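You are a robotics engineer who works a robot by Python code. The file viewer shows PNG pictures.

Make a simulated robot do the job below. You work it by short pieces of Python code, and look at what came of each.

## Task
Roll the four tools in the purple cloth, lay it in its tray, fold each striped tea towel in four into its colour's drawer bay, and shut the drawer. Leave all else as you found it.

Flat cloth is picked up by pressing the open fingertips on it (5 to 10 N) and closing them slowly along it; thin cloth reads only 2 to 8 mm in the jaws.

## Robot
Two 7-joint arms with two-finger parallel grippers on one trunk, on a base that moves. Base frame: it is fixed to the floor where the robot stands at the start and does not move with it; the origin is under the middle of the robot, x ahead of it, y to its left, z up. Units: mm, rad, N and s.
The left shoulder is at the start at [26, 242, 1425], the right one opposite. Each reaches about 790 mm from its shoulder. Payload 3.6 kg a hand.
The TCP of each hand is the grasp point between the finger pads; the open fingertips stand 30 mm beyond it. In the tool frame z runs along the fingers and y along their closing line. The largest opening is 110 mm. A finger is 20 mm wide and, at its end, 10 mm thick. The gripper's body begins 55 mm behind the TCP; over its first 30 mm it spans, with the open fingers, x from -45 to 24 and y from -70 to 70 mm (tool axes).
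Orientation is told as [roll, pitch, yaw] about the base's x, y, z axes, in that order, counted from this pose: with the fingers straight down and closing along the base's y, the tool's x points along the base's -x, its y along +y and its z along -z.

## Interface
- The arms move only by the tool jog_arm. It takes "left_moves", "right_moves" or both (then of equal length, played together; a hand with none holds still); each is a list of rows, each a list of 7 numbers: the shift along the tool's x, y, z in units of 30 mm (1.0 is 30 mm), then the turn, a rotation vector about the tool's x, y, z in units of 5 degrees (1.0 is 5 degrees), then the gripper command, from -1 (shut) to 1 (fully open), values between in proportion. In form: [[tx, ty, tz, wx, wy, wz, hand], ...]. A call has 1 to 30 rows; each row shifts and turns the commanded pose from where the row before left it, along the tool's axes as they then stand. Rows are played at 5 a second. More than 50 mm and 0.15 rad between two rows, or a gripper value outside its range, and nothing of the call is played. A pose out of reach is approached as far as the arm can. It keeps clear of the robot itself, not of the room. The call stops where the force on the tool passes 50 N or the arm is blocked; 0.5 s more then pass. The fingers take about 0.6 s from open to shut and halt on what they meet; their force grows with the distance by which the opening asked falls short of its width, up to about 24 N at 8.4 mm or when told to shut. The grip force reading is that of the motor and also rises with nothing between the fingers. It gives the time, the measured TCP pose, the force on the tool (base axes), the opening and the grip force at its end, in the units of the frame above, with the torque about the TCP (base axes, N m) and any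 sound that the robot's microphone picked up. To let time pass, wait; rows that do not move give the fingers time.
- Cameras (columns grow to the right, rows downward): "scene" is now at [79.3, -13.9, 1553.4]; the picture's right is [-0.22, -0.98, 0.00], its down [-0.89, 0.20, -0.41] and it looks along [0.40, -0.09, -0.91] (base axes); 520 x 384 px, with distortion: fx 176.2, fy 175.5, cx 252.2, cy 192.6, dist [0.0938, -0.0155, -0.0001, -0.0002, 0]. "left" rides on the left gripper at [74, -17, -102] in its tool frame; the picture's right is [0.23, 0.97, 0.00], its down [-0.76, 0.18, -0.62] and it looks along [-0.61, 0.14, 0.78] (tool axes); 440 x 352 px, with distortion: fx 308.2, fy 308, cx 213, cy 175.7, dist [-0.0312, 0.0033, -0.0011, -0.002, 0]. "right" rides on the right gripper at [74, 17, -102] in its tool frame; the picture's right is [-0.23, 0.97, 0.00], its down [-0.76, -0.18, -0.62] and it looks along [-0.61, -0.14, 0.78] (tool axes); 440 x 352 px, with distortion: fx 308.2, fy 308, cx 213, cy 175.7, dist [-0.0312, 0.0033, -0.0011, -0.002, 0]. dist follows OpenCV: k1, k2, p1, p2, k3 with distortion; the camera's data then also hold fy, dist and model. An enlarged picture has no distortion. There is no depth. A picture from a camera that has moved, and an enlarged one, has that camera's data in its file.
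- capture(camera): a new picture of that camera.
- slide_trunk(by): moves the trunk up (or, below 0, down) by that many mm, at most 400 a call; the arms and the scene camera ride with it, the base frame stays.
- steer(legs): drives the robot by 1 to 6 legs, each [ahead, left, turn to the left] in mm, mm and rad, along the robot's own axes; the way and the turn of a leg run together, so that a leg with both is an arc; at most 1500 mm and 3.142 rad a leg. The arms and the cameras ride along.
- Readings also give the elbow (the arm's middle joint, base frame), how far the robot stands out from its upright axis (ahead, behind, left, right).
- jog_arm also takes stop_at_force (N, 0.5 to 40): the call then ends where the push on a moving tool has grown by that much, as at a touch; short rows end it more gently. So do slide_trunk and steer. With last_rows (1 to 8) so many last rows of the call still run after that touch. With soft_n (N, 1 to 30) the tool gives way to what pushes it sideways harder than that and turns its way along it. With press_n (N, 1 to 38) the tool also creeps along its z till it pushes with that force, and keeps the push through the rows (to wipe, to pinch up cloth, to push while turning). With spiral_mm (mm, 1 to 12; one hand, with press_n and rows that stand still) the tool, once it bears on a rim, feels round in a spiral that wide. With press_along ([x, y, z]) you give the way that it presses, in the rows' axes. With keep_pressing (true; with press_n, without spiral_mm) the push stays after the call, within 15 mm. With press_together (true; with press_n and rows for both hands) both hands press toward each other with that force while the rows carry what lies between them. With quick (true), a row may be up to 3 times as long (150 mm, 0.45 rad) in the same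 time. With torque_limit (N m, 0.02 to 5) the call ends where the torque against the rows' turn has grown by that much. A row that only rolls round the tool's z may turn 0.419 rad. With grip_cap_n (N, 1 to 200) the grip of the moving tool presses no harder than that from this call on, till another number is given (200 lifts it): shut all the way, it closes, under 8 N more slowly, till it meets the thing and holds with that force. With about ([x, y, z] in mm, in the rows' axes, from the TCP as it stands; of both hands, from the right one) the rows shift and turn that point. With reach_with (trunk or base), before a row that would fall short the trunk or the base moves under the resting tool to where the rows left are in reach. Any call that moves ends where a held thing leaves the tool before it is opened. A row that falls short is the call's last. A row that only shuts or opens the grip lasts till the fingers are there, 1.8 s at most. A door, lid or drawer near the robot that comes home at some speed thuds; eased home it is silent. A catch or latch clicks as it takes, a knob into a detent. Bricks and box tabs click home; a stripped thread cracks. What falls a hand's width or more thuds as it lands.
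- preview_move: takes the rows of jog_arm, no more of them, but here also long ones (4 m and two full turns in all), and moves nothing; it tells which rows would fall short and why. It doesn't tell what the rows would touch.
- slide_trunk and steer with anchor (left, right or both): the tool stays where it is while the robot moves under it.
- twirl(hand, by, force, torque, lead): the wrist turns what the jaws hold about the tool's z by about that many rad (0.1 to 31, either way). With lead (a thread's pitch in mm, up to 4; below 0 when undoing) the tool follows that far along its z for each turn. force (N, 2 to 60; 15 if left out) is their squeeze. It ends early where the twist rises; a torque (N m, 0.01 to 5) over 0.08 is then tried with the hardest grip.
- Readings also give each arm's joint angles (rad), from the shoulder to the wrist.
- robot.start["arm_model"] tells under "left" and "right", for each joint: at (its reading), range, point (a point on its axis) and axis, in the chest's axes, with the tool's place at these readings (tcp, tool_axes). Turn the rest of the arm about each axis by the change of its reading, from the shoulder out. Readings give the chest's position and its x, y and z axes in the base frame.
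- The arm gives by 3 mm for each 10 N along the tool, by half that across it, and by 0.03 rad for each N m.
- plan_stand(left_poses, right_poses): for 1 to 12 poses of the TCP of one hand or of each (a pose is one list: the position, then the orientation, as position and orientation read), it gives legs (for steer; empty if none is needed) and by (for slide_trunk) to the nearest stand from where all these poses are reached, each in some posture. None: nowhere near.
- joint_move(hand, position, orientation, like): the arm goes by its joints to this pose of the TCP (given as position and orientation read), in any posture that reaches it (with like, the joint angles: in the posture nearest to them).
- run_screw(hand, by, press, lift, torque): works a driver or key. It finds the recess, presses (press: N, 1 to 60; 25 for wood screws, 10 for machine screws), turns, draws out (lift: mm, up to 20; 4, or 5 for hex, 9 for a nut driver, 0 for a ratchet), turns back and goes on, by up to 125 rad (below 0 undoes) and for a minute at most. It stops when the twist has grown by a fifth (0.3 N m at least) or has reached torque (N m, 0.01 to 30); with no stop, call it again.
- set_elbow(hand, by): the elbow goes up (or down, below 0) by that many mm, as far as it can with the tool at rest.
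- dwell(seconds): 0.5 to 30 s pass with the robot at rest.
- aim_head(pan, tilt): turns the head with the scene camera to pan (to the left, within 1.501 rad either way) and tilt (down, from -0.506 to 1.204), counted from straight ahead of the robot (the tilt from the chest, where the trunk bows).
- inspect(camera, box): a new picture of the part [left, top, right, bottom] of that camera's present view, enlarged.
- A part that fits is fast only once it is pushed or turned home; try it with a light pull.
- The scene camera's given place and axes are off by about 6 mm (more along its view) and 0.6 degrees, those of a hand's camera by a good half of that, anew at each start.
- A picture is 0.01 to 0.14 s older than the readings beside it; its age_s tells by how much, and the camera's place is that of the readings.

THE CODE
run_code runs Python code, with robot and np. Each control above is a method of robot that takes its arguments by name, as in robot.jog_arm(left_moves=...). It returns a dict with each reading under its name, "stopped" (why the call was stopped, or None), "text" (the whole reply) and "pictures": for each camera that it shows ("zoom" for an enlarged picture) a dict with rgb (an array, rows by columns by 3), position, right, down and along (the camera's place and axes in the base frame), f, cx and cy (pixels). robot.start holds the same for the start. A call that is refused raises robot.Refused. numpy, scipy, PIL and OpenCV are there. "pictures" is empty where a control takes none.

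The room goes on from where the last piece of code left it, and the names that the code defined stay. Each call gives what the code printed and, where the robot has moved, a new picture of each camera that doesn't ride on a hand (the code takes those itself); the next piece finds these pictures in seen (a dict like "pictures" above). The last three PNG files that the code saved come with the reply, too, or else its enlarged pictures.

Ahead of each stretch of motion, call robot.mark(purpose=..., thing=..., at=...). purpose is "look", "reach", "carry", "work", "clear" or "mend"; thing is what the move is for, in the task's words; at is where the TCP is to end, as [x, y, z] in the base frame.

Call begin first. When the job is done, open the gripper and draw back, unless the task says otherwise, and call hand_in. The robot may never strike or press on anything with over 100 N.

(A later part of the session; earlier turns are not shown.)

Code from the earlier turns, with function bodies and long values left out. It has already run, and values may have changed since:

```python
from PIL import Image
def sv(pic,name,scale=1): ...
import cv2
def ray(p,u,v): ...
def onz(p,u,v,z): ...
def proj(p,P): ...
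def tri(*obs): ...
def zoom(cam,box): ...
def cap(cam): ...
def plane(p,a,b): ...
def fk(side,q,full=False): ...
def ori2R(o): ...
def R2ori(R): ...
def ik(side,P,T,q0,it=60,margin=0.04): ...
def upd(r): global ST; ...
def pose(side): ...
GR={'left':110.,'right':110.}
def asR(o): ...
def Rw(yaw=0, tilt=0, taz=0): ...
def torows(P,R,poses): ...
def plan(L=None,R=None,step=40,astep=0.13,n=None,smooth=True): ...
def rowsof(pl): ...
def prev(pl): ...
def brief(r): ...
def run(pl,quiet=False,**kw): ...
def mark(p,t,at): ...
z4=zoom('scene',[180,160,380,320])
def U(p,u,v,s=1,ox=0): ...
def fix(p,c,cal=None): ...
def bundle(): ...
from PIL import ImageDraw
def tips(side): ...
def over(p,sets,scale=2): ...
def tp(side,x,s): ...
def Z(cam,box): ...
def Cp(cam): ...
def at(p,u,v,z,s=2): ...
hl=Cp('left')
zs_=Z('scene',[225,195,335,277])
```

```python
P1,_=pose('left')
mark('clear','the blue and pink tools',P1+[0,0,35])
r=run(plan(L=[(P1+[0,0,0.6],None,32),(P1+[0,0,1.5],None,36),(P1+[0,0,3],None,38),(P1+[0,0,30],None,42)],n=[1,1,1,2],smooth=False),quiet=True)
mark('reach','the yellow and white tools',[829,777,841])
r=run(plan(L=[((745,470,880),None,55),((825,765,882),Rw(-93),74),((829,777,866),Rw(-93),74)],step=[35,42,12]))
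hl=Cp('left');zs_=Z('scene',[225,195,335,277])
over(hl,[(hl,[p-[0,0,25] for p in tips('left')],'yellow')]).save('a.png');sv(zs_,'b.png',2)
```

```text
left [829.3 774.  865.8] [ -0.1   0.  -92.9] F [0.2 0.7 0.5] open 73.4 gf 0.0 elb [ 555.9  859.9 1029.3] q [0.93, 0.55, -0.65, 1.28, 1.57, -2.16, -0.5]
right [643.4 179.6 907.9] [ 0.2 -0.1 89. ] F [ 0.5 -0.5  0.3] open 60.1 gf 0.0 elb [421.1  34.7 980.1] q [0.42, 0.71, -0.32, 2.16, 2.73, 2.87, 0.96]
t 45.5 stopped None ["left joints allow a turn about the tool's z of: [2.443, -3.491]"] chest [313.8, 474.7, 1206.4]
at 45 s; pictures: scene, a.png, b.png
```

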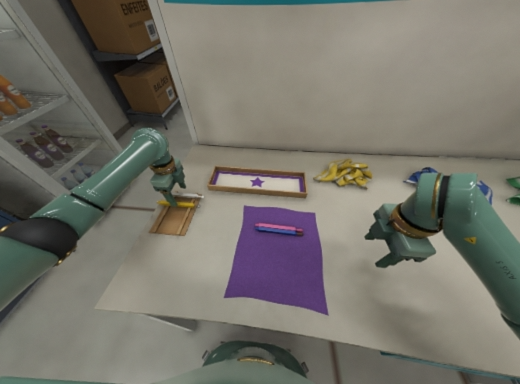

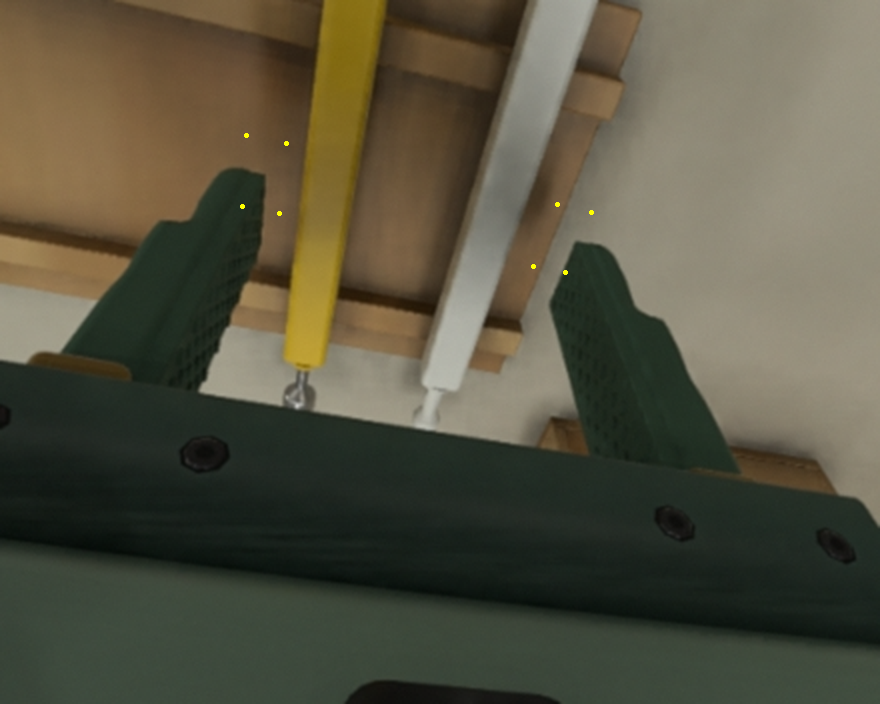

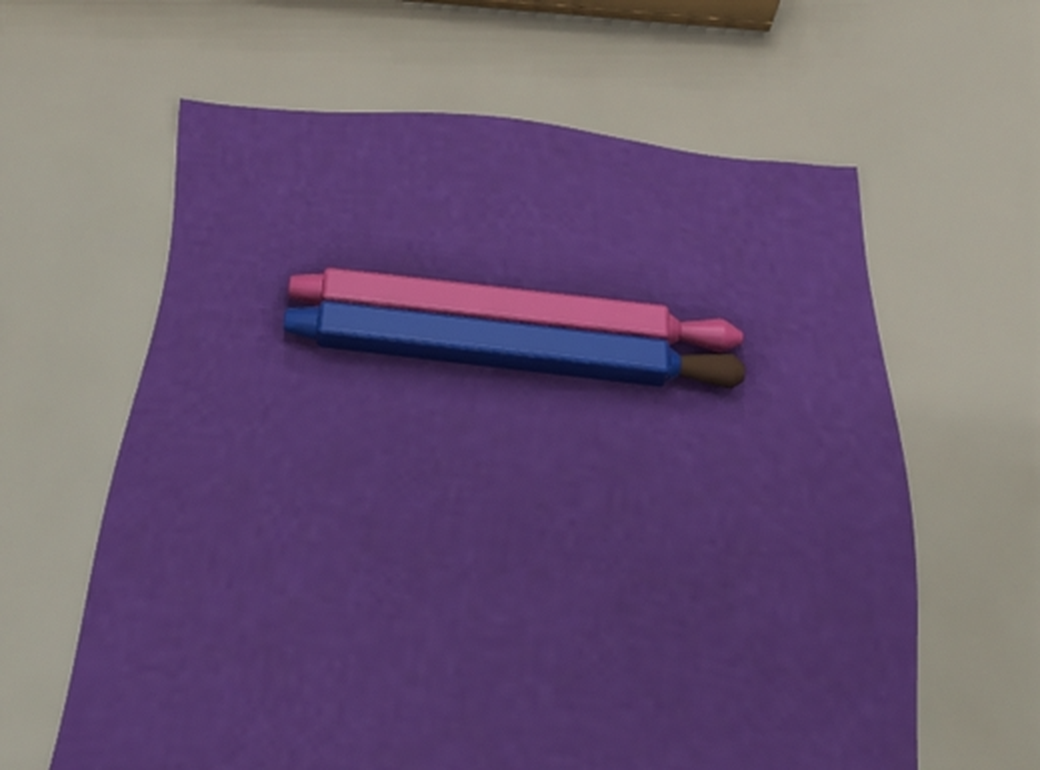

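```python
a=at(zs_,323,301,814);b=at(zs_,667,338,814);print('seam',a,b,(a+b)/2,np.degrees(np.arctan2(a[0]-b[0],a[1]-b[1])))
print('ends',at(zs_,287,304,808),at(zs_,745,352,808),'edge',at(zs_,180,99,801),at(zs_,490,116,801),at(zs_,857,167,801))
r=run(plan(L=[((828,776,845),Rw(-93),72),((828,776,842),None,26),((828,776,842),None,10)],step=12,n=[0,6,1],smooth=False))
if 24<r['left_opening']<28:
    mark('carry','the yellow and white tools',[728,415,845])
    r=run(plan(L=[((826,772,875),),((735,450,885),Rw(-93.8)),((728,415,868),),((728,415,852),)],step=[18,40,25,8]))
hl=Cp('left');zs_=Z('scene',[245,205,315,257])
sv(hl,'a.png',2);sv(zs_,'b.png',2)
```

```text
seam [730.3 478.4 814. ] [723. 359. 814.] [726.6 418.7 814. ] 3.4887791890750837
ends [731.8 491.1 808. ] [722.6 331.1 808. ] edge [825.1 538.7 801. ] [824.1 416.4 801. ] [808.3 277.  801. ]
left [826.5 779.1 844.2] [ -0.1   0.1 -92.9] F [ 0.2 -0.7  1.6] open 25.9 gf 23.4 elb [ 547.5  855.6 1018.3] q [0.9, 0.54, -0.65, 1.24, 1.5, -2.08, -0.57]
right [643.4 179.5 907.9] [ 0.2 -0.1 89. ] F [-1.2  0.   0.6] open 60.1 gf 0.1 elb [421.1  34.7 980.1] q [0.42, 0.71, -0.32, 2.16, 2.73, 2.87, 0.96]
t 53.7 stopped None ["left joints allow a turn about the tool's z of: [2.443, -4.712]"] chest [313.8, 474.7, 1206.4]
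left [728.1 412.8 850.3] [  0.3  -0.2 -93.9] F [ 0.3 -0.6 -1.1] open 25.9 gf 24.0 elb [ 575.   658.9 1007.6] q [0.96, -0.09, -1.06, 1.26, 1.45, -2.2, 0.21]
right [643.5 179.5 907.8] [ 0.2 -0.1 89. ] F [0.7 0.6 0.1] open 60.1 gf 0.0 elb [422.3  34.  979.2] q [0.42, 0.71, -0.32, 2.16, 2.73, 2.87, 0.96]
t 57.6 stopped None ["left joints allow a turn about the tool's z of: [3.142, -2.793]"] chest [313.8, 474.6, 1206.8]
at 58 s; pictures: scene, a.png, b.png
```

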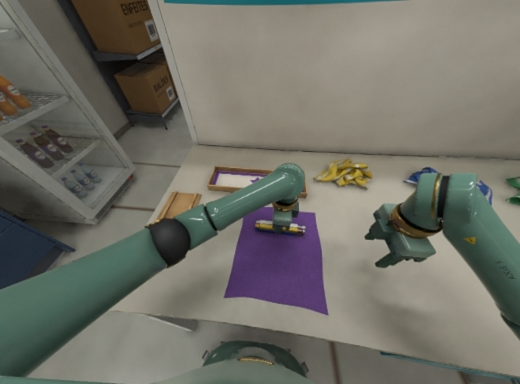

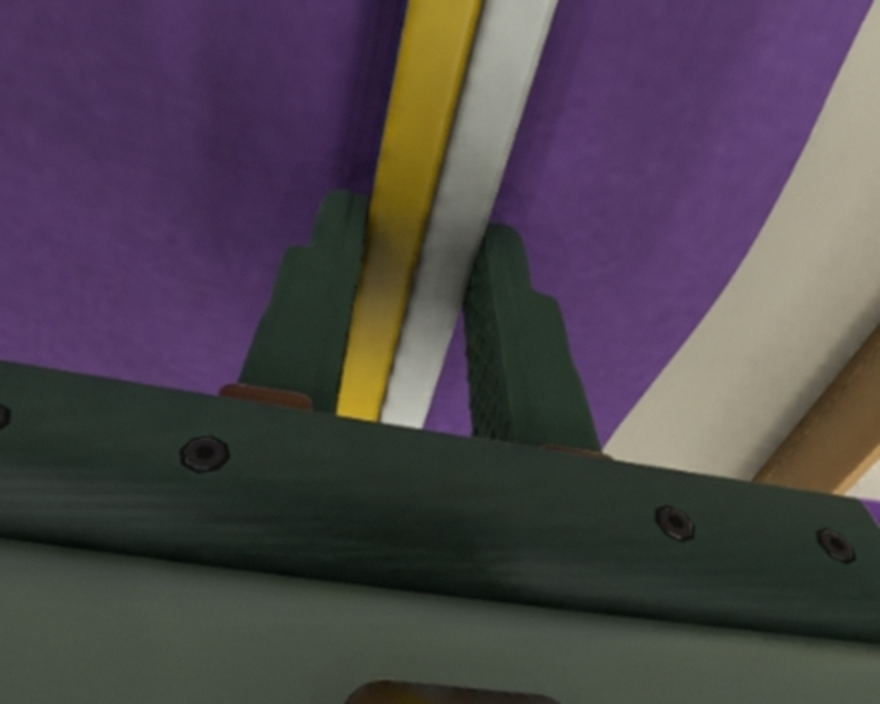

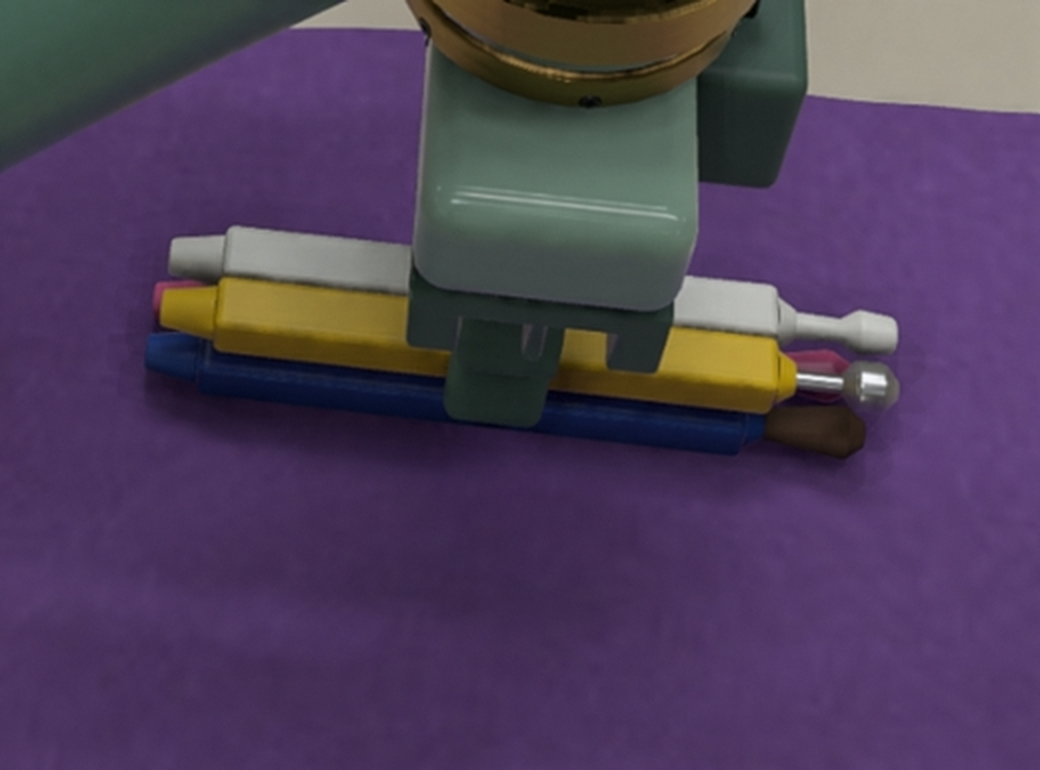

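```python
a=at(zs_,222,279,829);b=at(zs_,777,340,829);m=(a+b)/2;print('seam',a,b,m)
d=np.array([726.6,418.7])-m[:2];print(d)
P,Rm=pose('left')
dx=float(np.clip(d[0],-3,3));dy=float(np.clip(d[1],-6,6))
r=run(plan(L=[(P+[dx,dy,0],),(P+[dx,dy,-8],)],step=[3,1],smooth=False),stop_at_force=2.5)
zs_=Z('scene',[245,205,315,257]);sv(zs_,'b.png',2)
```

```text
seam [732.7 475.2 829. ] [724.7 354.  829. ] [728.7 414.6 829. ]
[-2.1  4.1]
left [726.6 418.6 845.5] [  0.2  -0.1 -93.9] F [-0.7  0.1  1. ] open 25.9 gf 23.7 elb [ 573.7  661.2 1003.6] q [0.95, -0.08, -1.06, 1.27, 1.44, -2.18, 0.2]
right [643.4 179.5 907.8] [ 0.2 -0.1 89. ] F [-0.3 -1.1  0. ] open 60.1 gf 0.0 elb [422.3  34.  979.2] q [0.42, 0.71, -0.32, 2.16, 2.73, 2.87, 0.96]
t 62.7 stopped stopped in row 10 (left hand): the force on the tool changed by as much as was asked; the commanded pose now lies on the row's line, as far along as the tool got ["left joints allow a turn about the tool's z of: [3.142, -2.793]", "stopped in row 10 (left hand): the force on the tool changed by as much as was asked; the commanded pose now lies on the row's line, as far along as the tool got"] chest [313.7, 474.6, 1206.8]
at 63 s; pictures: scene, b.png
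```

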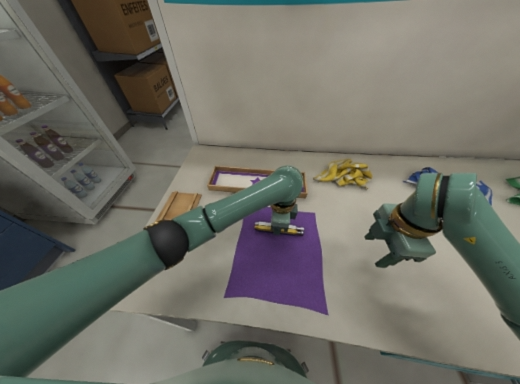

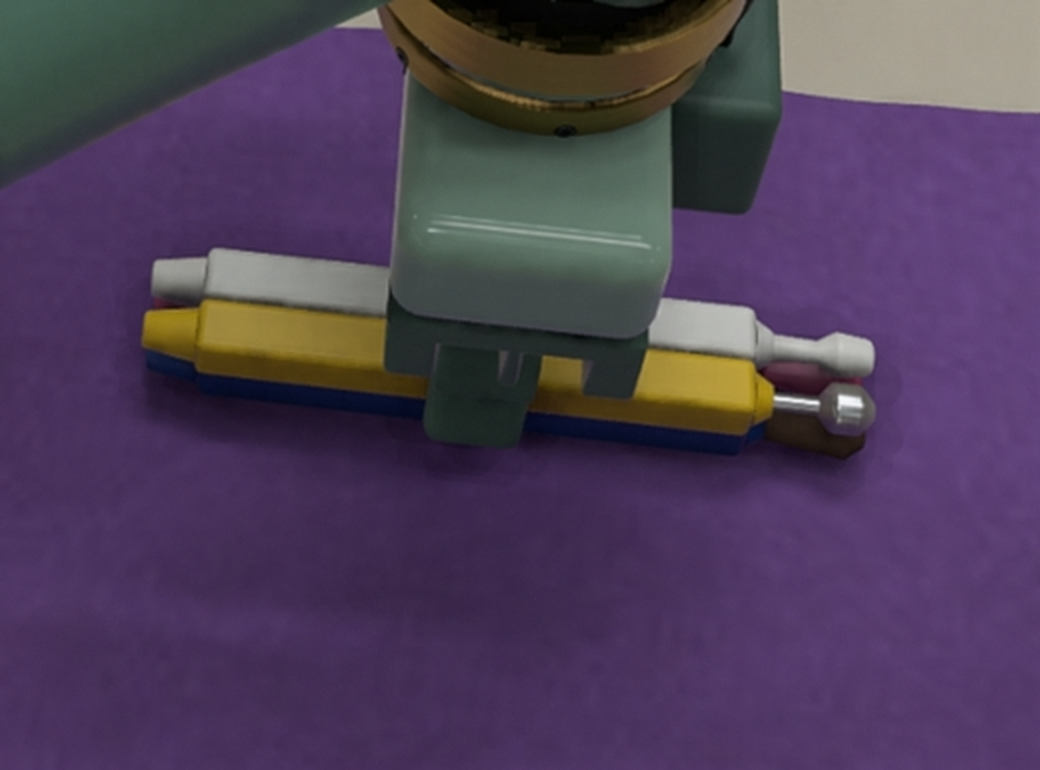

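```python
def ortho(p,x0,x1,y0,y1,z,s=2.0,grid=50,pts=None):
    H=int((x1-x0)*s);W=int((y1-y0)*s)
    X,Y=np.meshgrid(x1-np.arange(H)/s,y1-np.arange(W)/s,indexing='ij')
    uv=proj(p,np.stack([X.ravel(),Y.ravel(),np.full(X.size,z)],1)).reshape(H,W,2).astype(np.float32)
    a=cv2.remap(np.asarray(p['rgb']).astype(np.uint8),uv[...,0],uv[...,1],cv2.INTER_CUBIC)
    im=Image.fromarray(a);d=ImageDraw.Draw(im,'RGBA')
    if grid:
        for x in np.arange(np.ceil(x0/grid)*grid,x1+1,grid): d.line([0,(x1-x)*s,W,(x1-x)*s],fill=(255,255,255,50));d.text((2,(x1-x)*s+1),str(int(x)),fill=(255,40,40,255))
        for y in np.arange(np.ceil(y0/grid)*grid,y1+1,grid): d.line([(y1-y)*s,0,(y1-y)*s,H],fill=(255,255,255,50));d.text(((y1-y)*s+2,2),str(int(y)),fill=(255,40,40,255))
    if pts is not None:
        for q in pts: u=(y1-q[1])*s;v=(x1-q[0])*s;d.ellipse([u-3,v-3,u+3,v+3],fill=(255,0,0,255))
    return im
def boxof(x0,x1,y0,y1,z,z2=None):
    S=Cp('scene');uv=proj(S,[[x,y,zz] for x in(x0,(x0+x1)/2,x1) for y in (y0,(y0+y1)/2,y1) for zz in (z,z2 or z)])
    return [max(0,np.floor(uv[:,0].min())),max(0,np.floor(uv[:,1].min())),min(520,np.ceil(uv[:,0].max())),min(384,np.ceil(uv[:,1].max()))]
def Zw(x0,x1,y0,y1,z=801,z2=None): return Z('scene',boxof(x0,x1,y0,y1,z,z2))
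ortho(fix(z4,'s'),480,880,240,600,801,2.2).save('a.png')
P2,_=pose('left')
RL=Rw(-184);RR=Rw(176)
plL=[(P2+[0,0,0.5],None,31),(P2+[0,0,1.2],None,35),(P2+[0,0,2],None,37),(P2+[0,0,30],None,37)]
mark('clear','the tools',P2+[0,0,30])
r=run(plan(L=plL,n=[1,1,1,2],smooth=False),quiet=True)
pl=plan(L=[((790,490,880),Rw(-170),36),((816,504,848),RL,36)],R=[((780,295,885),Rw(162),40),((803,312,848),RR,36)],step=[35,15])
print(prev(pl))
```

```text
(15, 'every row is in reach')
at 65 s; pictures: scene, a.png
```

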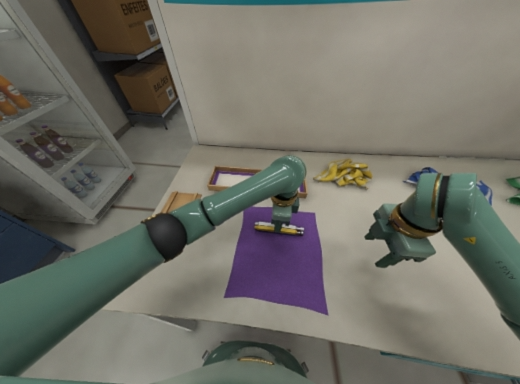

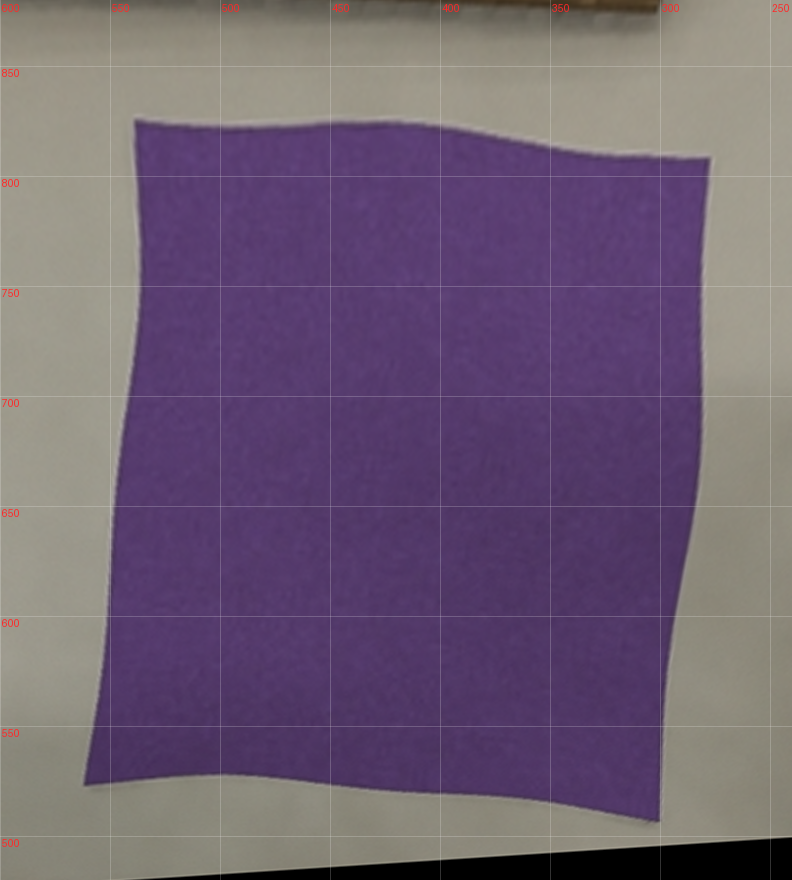

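```python
mark('reach','the far edge of the purple cloth',[813,512,831])
r=run(plan(L=[((795,495,875),Rw(-170),34),((813,512,840),RL,32)],R=[((780,290,880),Rw(162),38),((799,304,840),RR,32)],step=[35,14]))
l=Cp('left');rr=Cp('right')
a=over(l,[(l,[[p[0],p[1],801] for p in tips('left')],'yellow')]);b=over(rr,[(rr,[[p[0],p[1],801] for p in tips('right')],'yellow')])
Image.fromarray(np.hstack([np.array(a)[:500],np.array(b)[:500]])).save('a.png')
sv(Zw(660,860,240,580),'b.png',2)
```

```text
left [813.9 514.  838.4] [  0.1   0.1 175.7] F [ 0.  -0.2  1. ] open 32.7 gf 0.0 elb [ 595.8  704.2 1028.9] q [1.04, 0.06, -0.96, 1.07, 1.41, -2.03, -1.75]
right [800.7 304.3 840.1] [ -0.1  -0.3 175.8] F [-0.3 -0.5  0.2] open 32.0 gf 0.1 elb [534.5 202.5 971.3] q [0.77, 0.12, -0.45, 1.34, 2.6, 2.4, -0.43]
t 68.7 stopped None ["left joints allow a turn about the tool's z of: [1.222, -5.061]", "right joints allow a turn about the tool's z of: [2.967, -2.618]"] chest [313.7, 474.7, 1206.7]
at 69 s; pictures: scene, a.png, b.png
```

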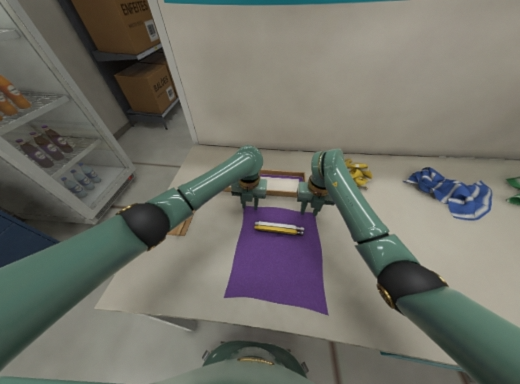

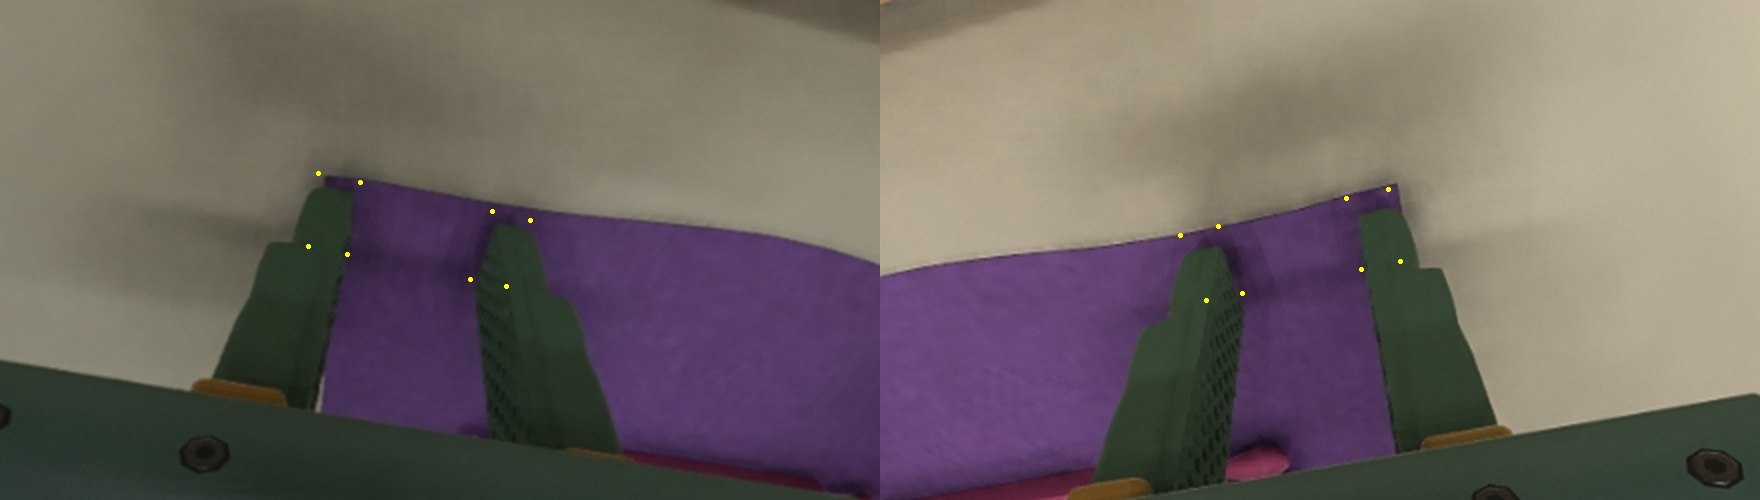

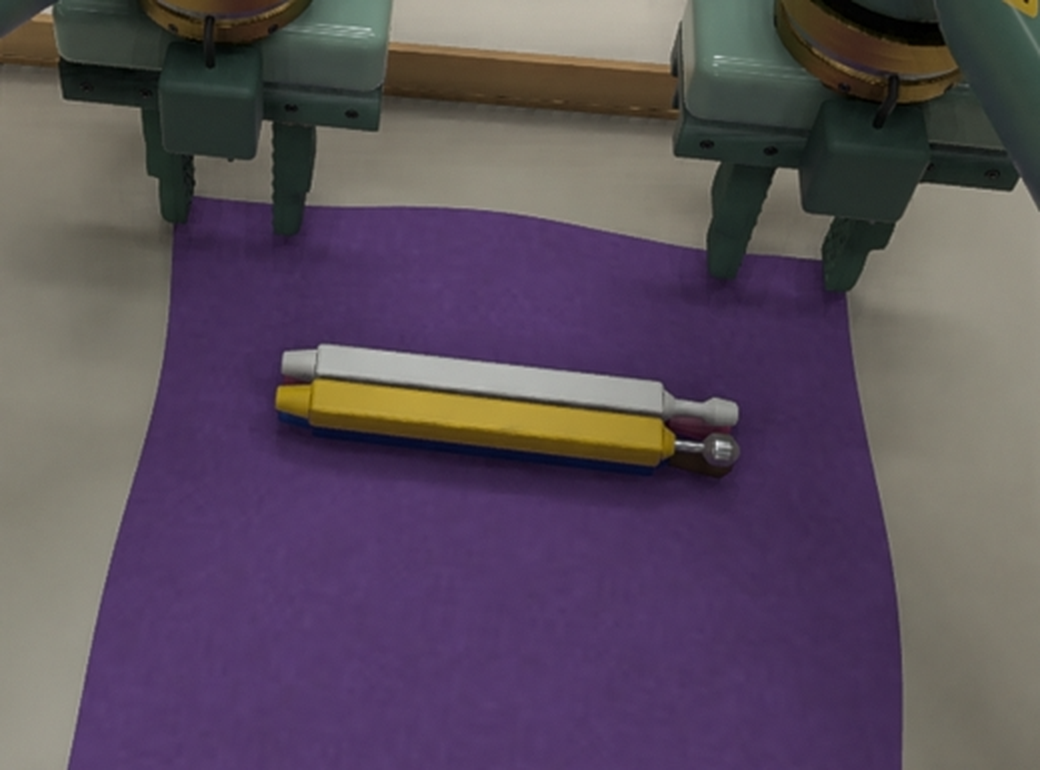

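```python
PL,RLm=pose('left');PR,RRm=pose('right')
r=run(plan(L=[((813,512,833),RL)],R=[((800,304,833),RR)],step=4,smooth=False),quiet=True)
z=[0,0,0,0,0,0,32/55-1]
r=upd(robot.jog_arm(left_moves=[z]*4,right_moves=[z]*4,press_n=7));brief(r)
# tool y points to -y of the base for both hands (yaw 176)
N=8
Lr=[[0,(15/N)/30,0,0,0,0,(32*(1-(i+1)/N))/55-1] for i in range(N)]+[[0,0,0,0,0,0,-1]]
Rr=[[0,-(15/N)/30,0,0,0,0,(32*(1-(i+1)/N))/55-1] for i in range(N)]+[[0,0,0,0,0,0,-1]]
r=upd(robot.jog_arm(left_moves=Lr,right_moves=Rr,press_n=7));brief(r);GR['left']=GR['right']=0
def hands(name='a.png',h=520):
    l=Cp('left');rr=Cp('right')
    Image.fromarray(np.hstack([l['rgb'],rr['rgb']])).resize((1760,704),Image.LANCZOS).crop((0,0,1760,h)).save(name);return l,rr
hands();sv(Zw(660,860,240,580),'b.png',2)
```

```text
left [812.1 512.6 831.5] [  0.1   0.1 176.2] F [-0.7  1.8  7.4] open 32.7 gf 0.0 elb [ 593.9  703.  1025.9] q [1.04, 0.04, -0.97, 1.05, 1.39, -2.0, -1.77]
right [798.9 303.7 830.8] [  0.2   0.4 176.4] F [ 1.4 -1.7  6.7] open 31.9 gf 0.1 elb [527.8 213.8 963.9] q [0.73, 0.08, -0.39, 1.33, 2.54, 2.37, -0.47]
t 70.7 stopped None ["left joints allow a turn about the tool's z of: [1.222, -5.061]", "right joints allow a turn about the tool's z of: [2.443, -2.793]"] chest [314.1, 474.3, 1207.3]
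left [811.  496.9 830.6] [  0.    0.1 176.2] F [-0.9  0.9  5.7] open 2.2 gf 10.7 elb [ 596.   687.6 1030. ] q [1.05, 0.01, -0.98, 1.01, 1.37, -1.98, -1.76]
right [799.9 319.  831.6] [ -0.1   0.4 176.2] F [-0.2 -1.5  7.7] open 2.4 gf 11.4 elb [532.7 223.7 962.6] q [0.74, 0.05, -0.39, 1.31, 2.53, 2.36, -0.45]
t 72.8 stopped None ["left joints allow a turn about the tool's z of: [1.222, -5.061]", "right joints allow a turn about the tool's z of: [2.269, -2.793]"] chest [314.4, 474.3, 1207.2]
at 73 s; pictures: scene, a.png, b.png
```

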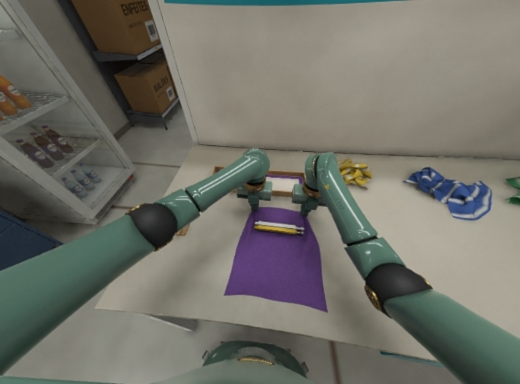

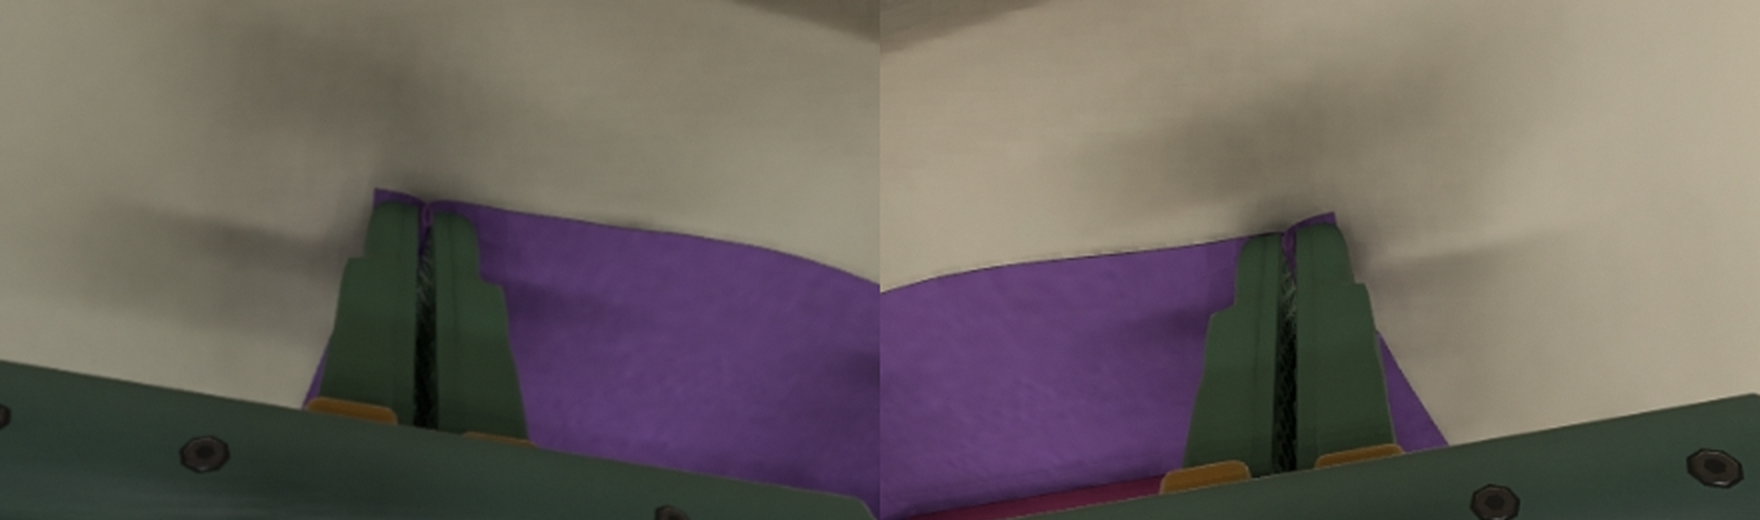

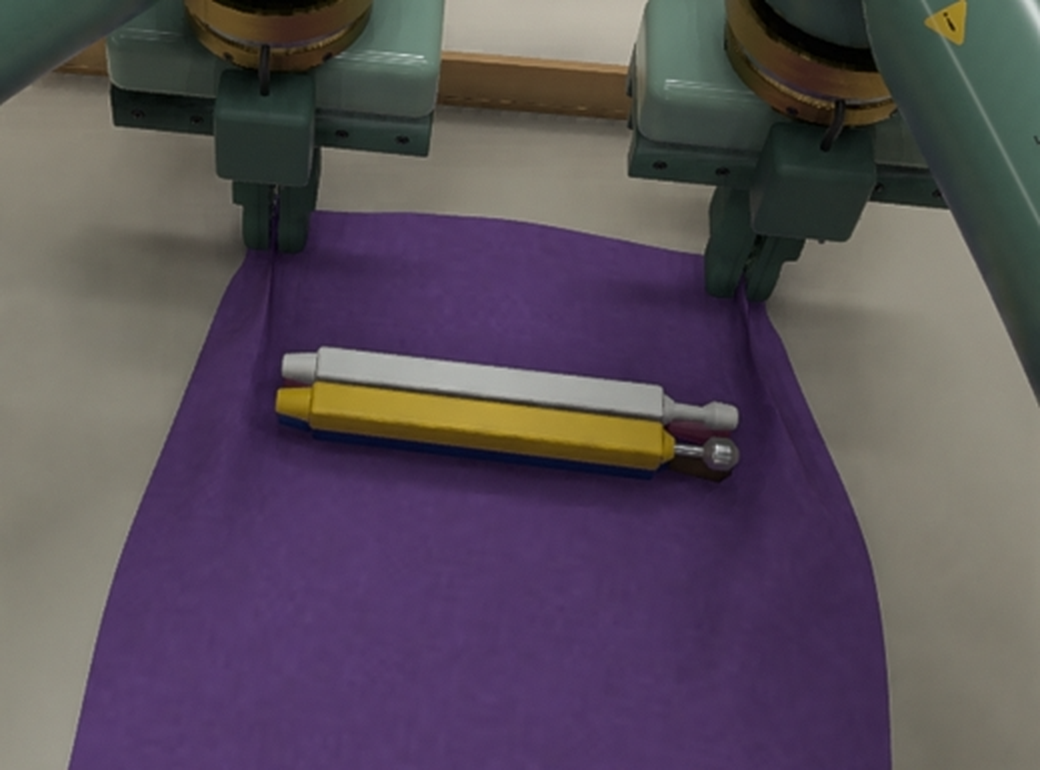

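```python
def off(R,v): return R@np.array(v,float)
QL0=pose('left')[0]+off(pose('left')[1],[-10,0,30]);QR0=pose('right')[0]+off(pose('right')[1],[-10,0,30]);print(QL0,QR0)
ud=np.array([np.cos(np.radians(-3.8)),np.sin(np.radians(-3.8)),0])
def fw(Q0,du,z,t):
    R=Rw(176,t,-3.8);Q=Q0+ud*du;Q[2]=z;return (Q-off(R,[-10,0,30]),R)
arc=[(-2,812,5),(-11,829,14),(-33,848,26),(-56,854,36),(-76,848,42)]
mark('work','the purple cloth over the tools',fw(QL0,*arc[-1])[0])
pl=plan(L=[fw(QL0,*a) for a in arc],R=[fw(QR0,*a) for a in arc],step=12)
print(prev(pl));r=run(pl)
hands();sv(Zw(650,830,250,570),'b.png',2)
```

```text
[801.1 497.6 800.6] [790.1 319.7 801.5]
(13, 'every row is in reach')
left [714.3 503.2 875.6] [ -0.1  41.6 176.2] F [0.2 0.4 0.2] open 2.2 gf 10.9 elb [525.3 791.1 963.4] q [0.76, 0.34, -1.25, 2.0, 0.67, -1.98, -1.25]
right [702.  325.9 873.3] [  0.   42.1 176. ] F [-0.7  0.5  0.9] open 2.4 gf 11.5 elb [344.  209.7 894.2] q [0.1, 0.12, -0.47, 2.2, 2.32, 1.77, -0.06]
t 75.9 stopped None ["left joints allow a turn about the tool's z of: [2.793, -2.269]", "right joints allow a turn about the tool's z of: [0.524, -4.189]"] chest [314.1, 473.9, 1207.9]
at 76 s; pictures: scene, a.png, b.png
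```

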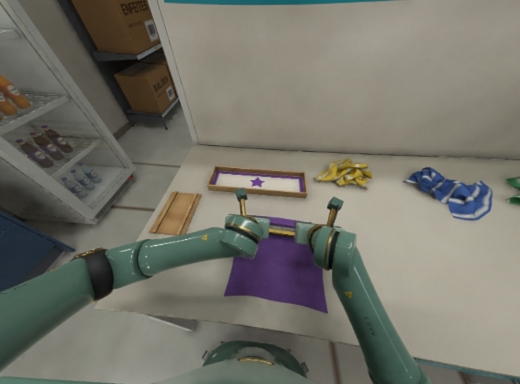

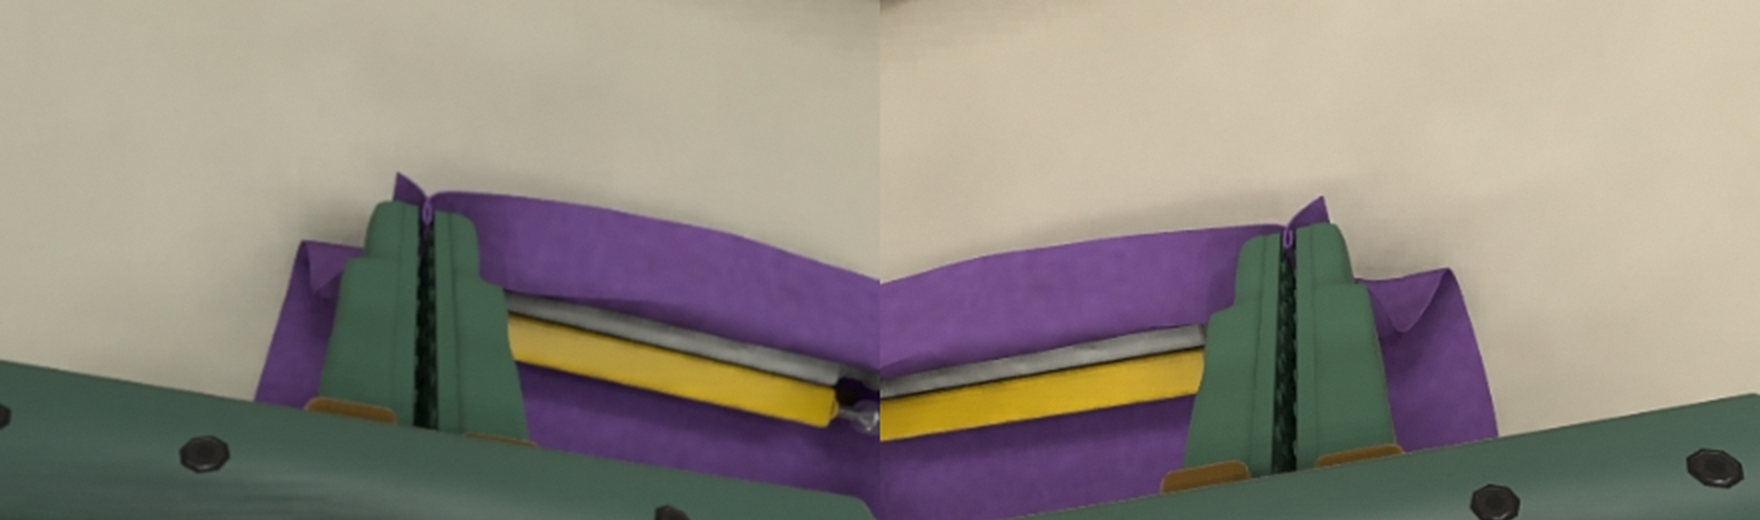

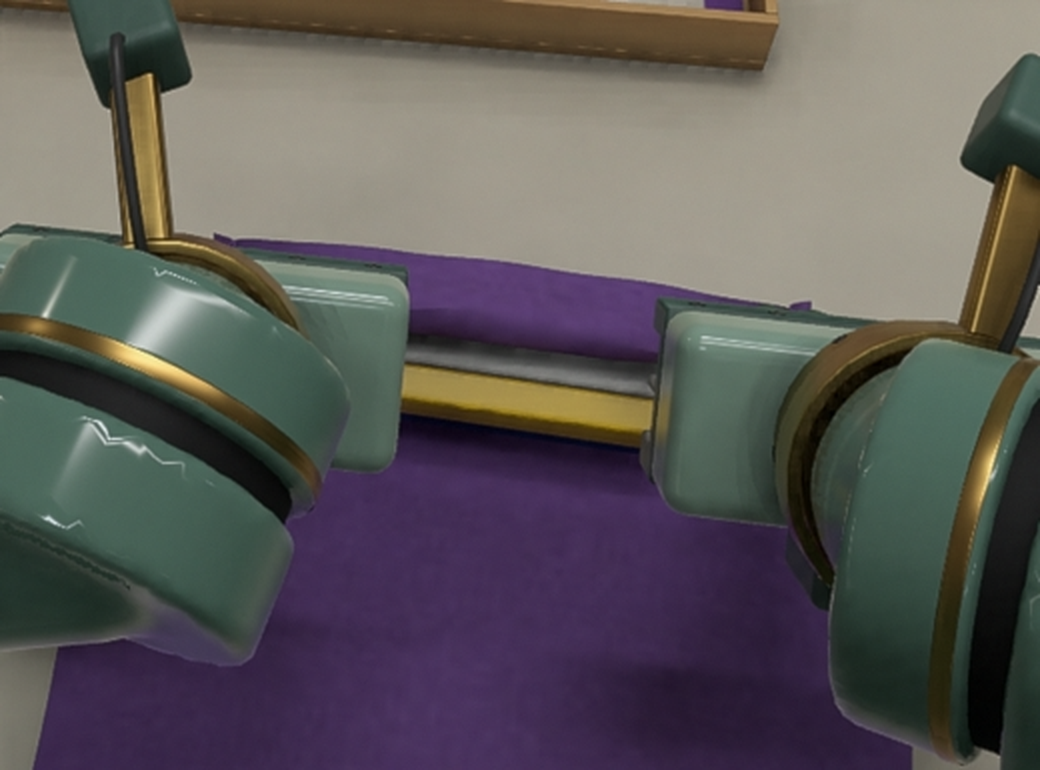

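```python
arc=[(-92,843,48),(-106,834,53)]
pl=plan(L=[fw(QL0,*a) for a in arc],R=[fw(QR0,*a) for a in arc],step=7)
print(prev(pl));r=run(pl)
hands();sv(Zw(650,830,250,570),'b.png',2)
```

```text
(7, 'every row is in reach')
left [674.8 505.5 858.3] [ -0.3  53.2 175.5] F [ 0.7 -0.2 -0.1] open 2.2 gf 10.9 elb [495.1 801.4 947.2] q [0.68, 0.38, -1.44, 2.06, 0.31, -1.93, -1.13]
right [666.1 328.5 859.8] [ -0.3  52.8 175.9] F [-0.3 -0.8  0.1] open 2.4 gf 11.0 elb [274.8 194.  898.8] q [-0.13, 0.17, -0.52, 2.24, 2.25, 1.38, 0.23]
t 78.0 stopped None ["left joints allow a turn about the tool's z of: [2.967, -2.793]", "right joints allow a turn about the tool's z of: [0.698, -4.887]"] chest [314.1, 473.9, 1207.9]
at 78 s; pictures: scene, a.png, b.png
```

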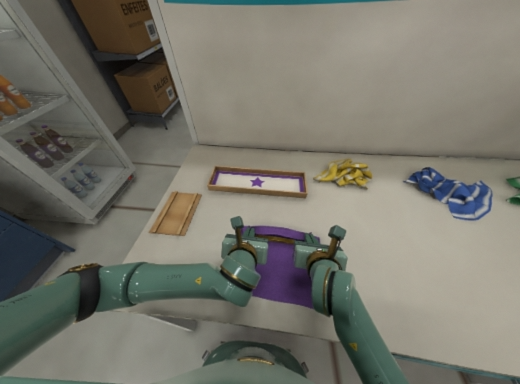

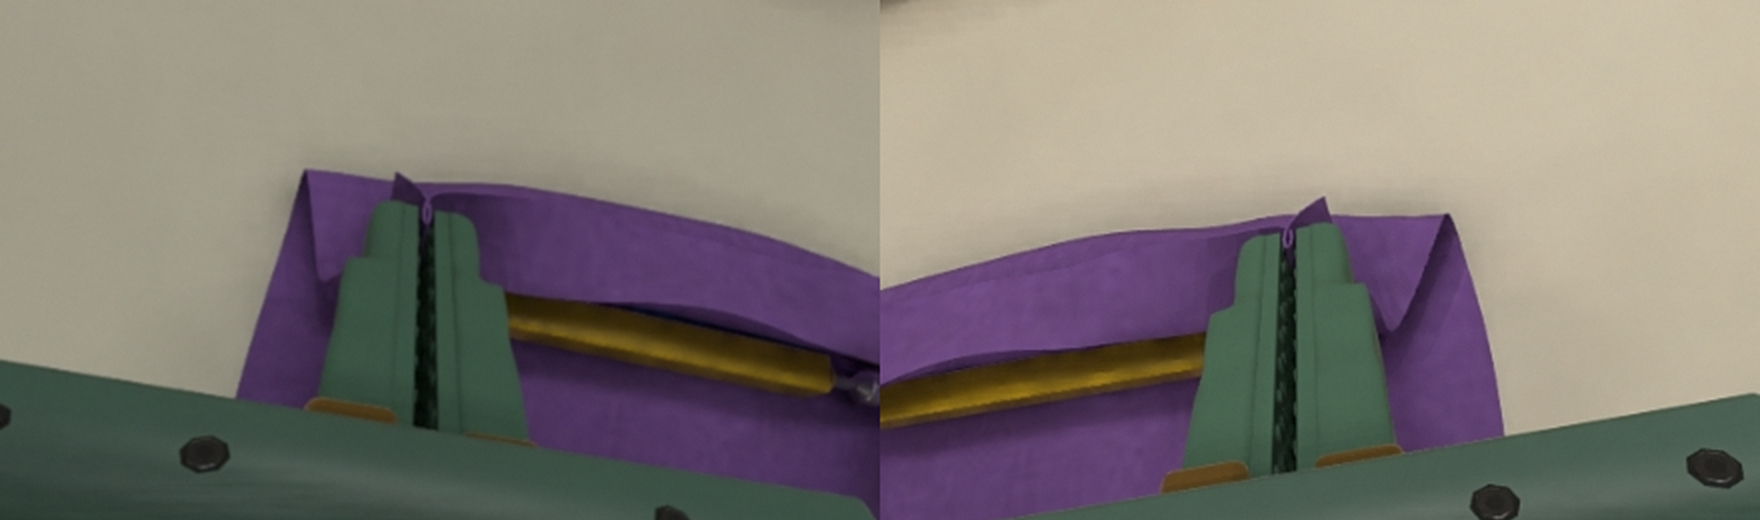

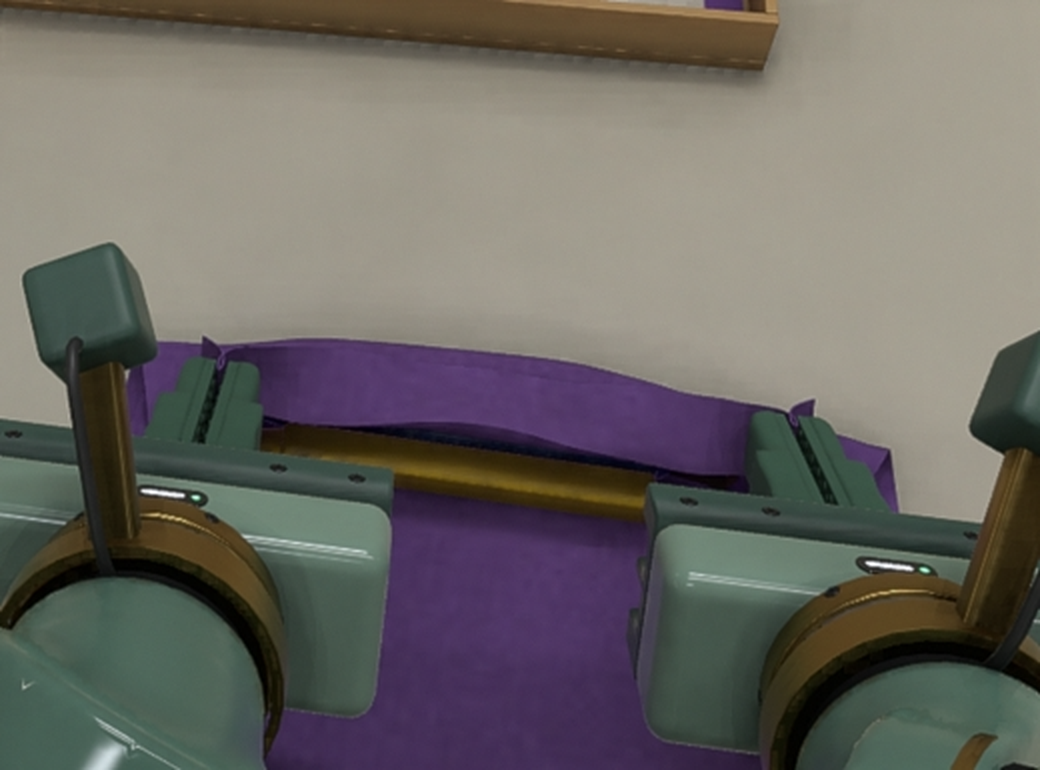

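```python
zl=Z('left',[230,80,440,248]);zr=Z('right',[0,80,210,248])
Image.fromarray(np.hstack([zl['rgb'],zr['rgb']])).resize((1760,704),Image.LANCZOS).save('a.png')
zs_=Zw(670,750,330,500,815);sv(zs_,'b.png',2)
```

```text
at 78 s; pictures: a.png, b.png
```

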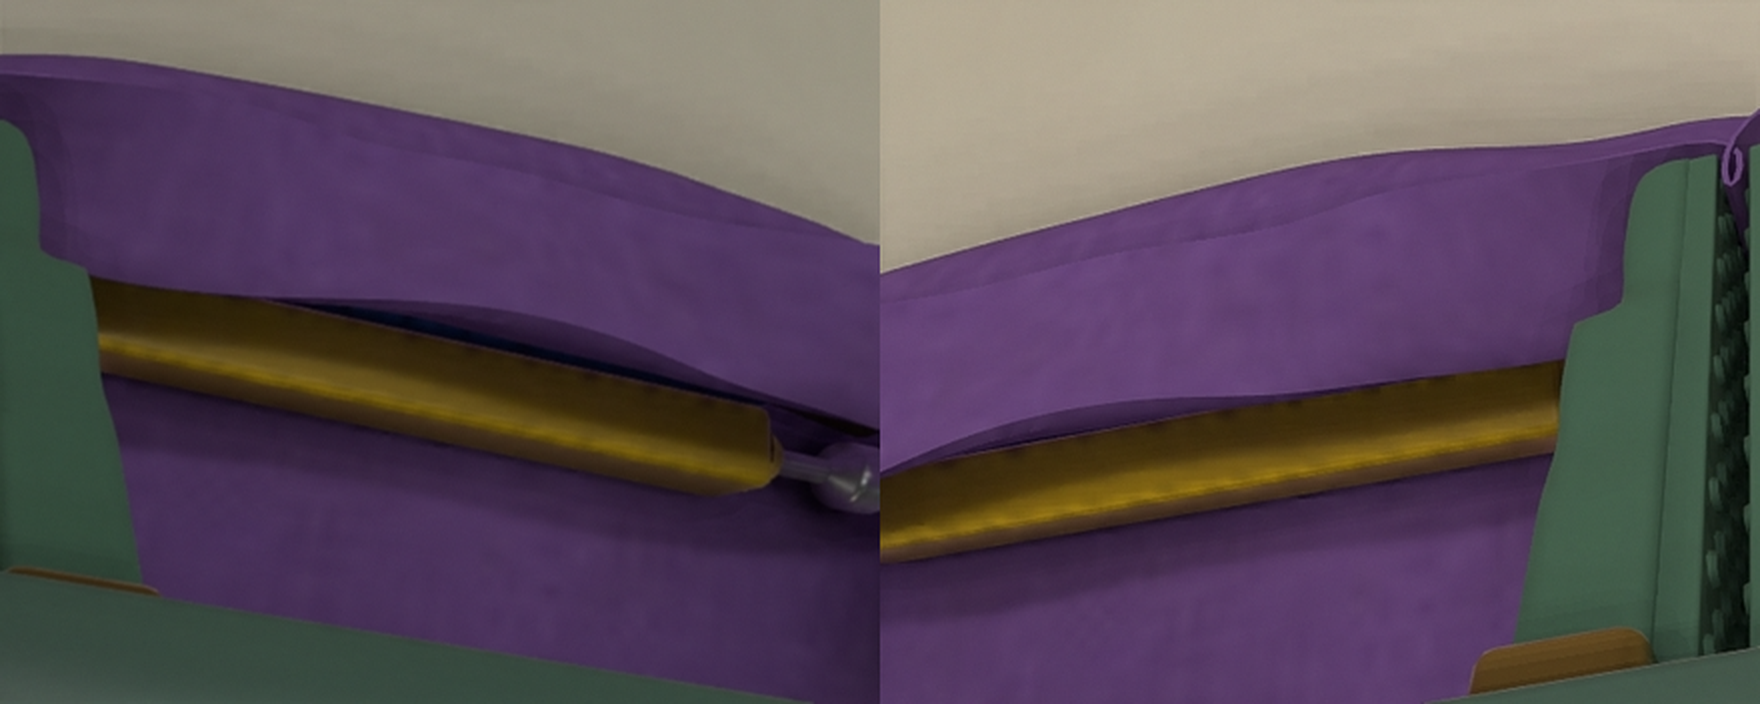

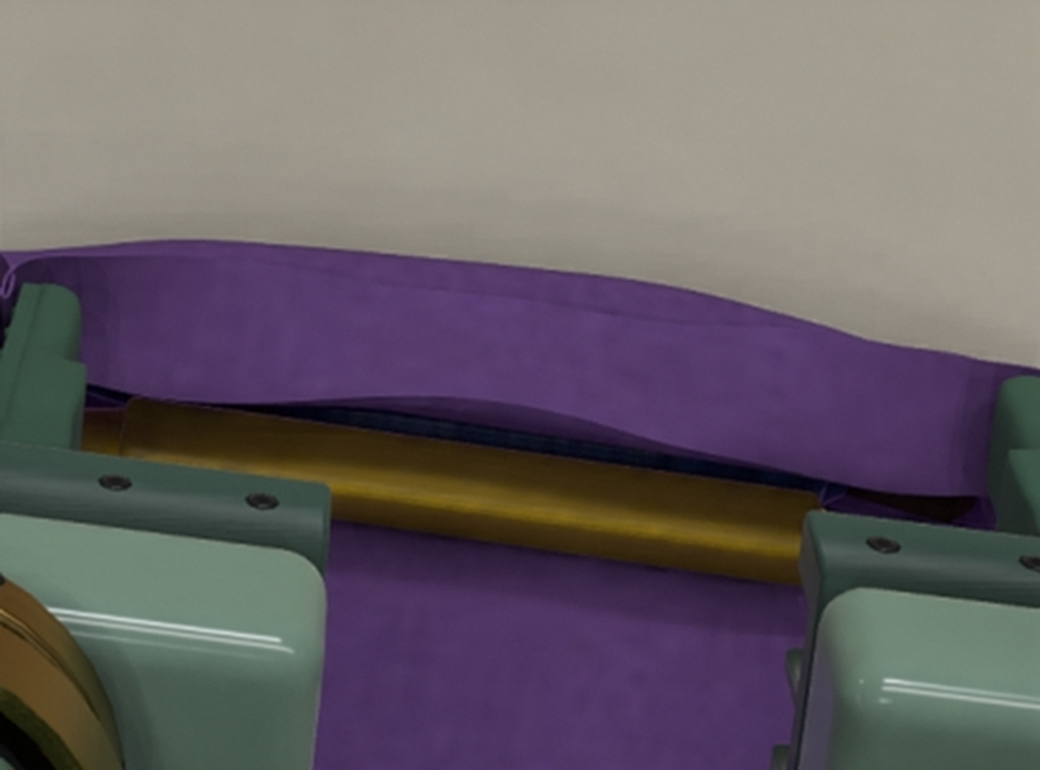

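```python
print('yellow top far',at(zs_,130,398,814),at(zs_,820,493,814),'top near',at(zs_,330,475,814),at(zs_,800,545,814),'bottom near',at(zs_,330,520,801),at(zs_,800,584,801))
print(tri(U(zs_,820,493,2),U(zl,768,408,2)))
print('S fold',at(zs_,500,398,830),'edge',at(zs_,500,298,848),'back',at(zs_,500,262,824))
print(pose('left')[0]+off(pose('left')[1],[-10,0,30]),pose('right')[0]+off(pose('right')[1],[-10,0,30]))
S=Cp('scene');print(at(S,225,295,801,1),at(S,327,311,801,1))
```

```text
yellow top far [701.9 482.4 814. ] [691.2 362.3 814. ] top near [689.4 446.9 814. ] [681.3 366.6 814. ] bottom near [687.3 446.1 801. ] [680.4 364.5 801. ]
(array([695.4, 360.8, 809.6]), [1.8, 1.8])
S fold [697.4 418.8 830. ] edge [706.5 420.4 848. ] back [727.5 417.4 824. ]
[692.8 504.2 832.3] [683.9 327.4 833.7]
[529.9 558.7 801. ] [515.1 301.5 801. ]
at 78 s; pictures: none, as the robot has not moved
```

```python
arc=[(-114,828,55,0),(-122,824,55,4.5),(-150,818,55,7),(-165,830,50,20)]
pl=plan(L=[fw(QL0,*a[:3])+(a[3],) for a in arc],R=[fw(QR0,*a[:3])+(a[3],) for a in arc],step=[6,8,14,16])
print(prev(pl))
```

```text
(9, "left hand would fall short: row 8, 9 (row 8: the arm would meet the robot's body; short by 6.0 mm and 0.035 rad; the last pose is in reach with the trunk moved by 50.0 mm; with reach_with the robot looks for a place from which the rows are in reach)")
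at 78 s; pictures: scene
```

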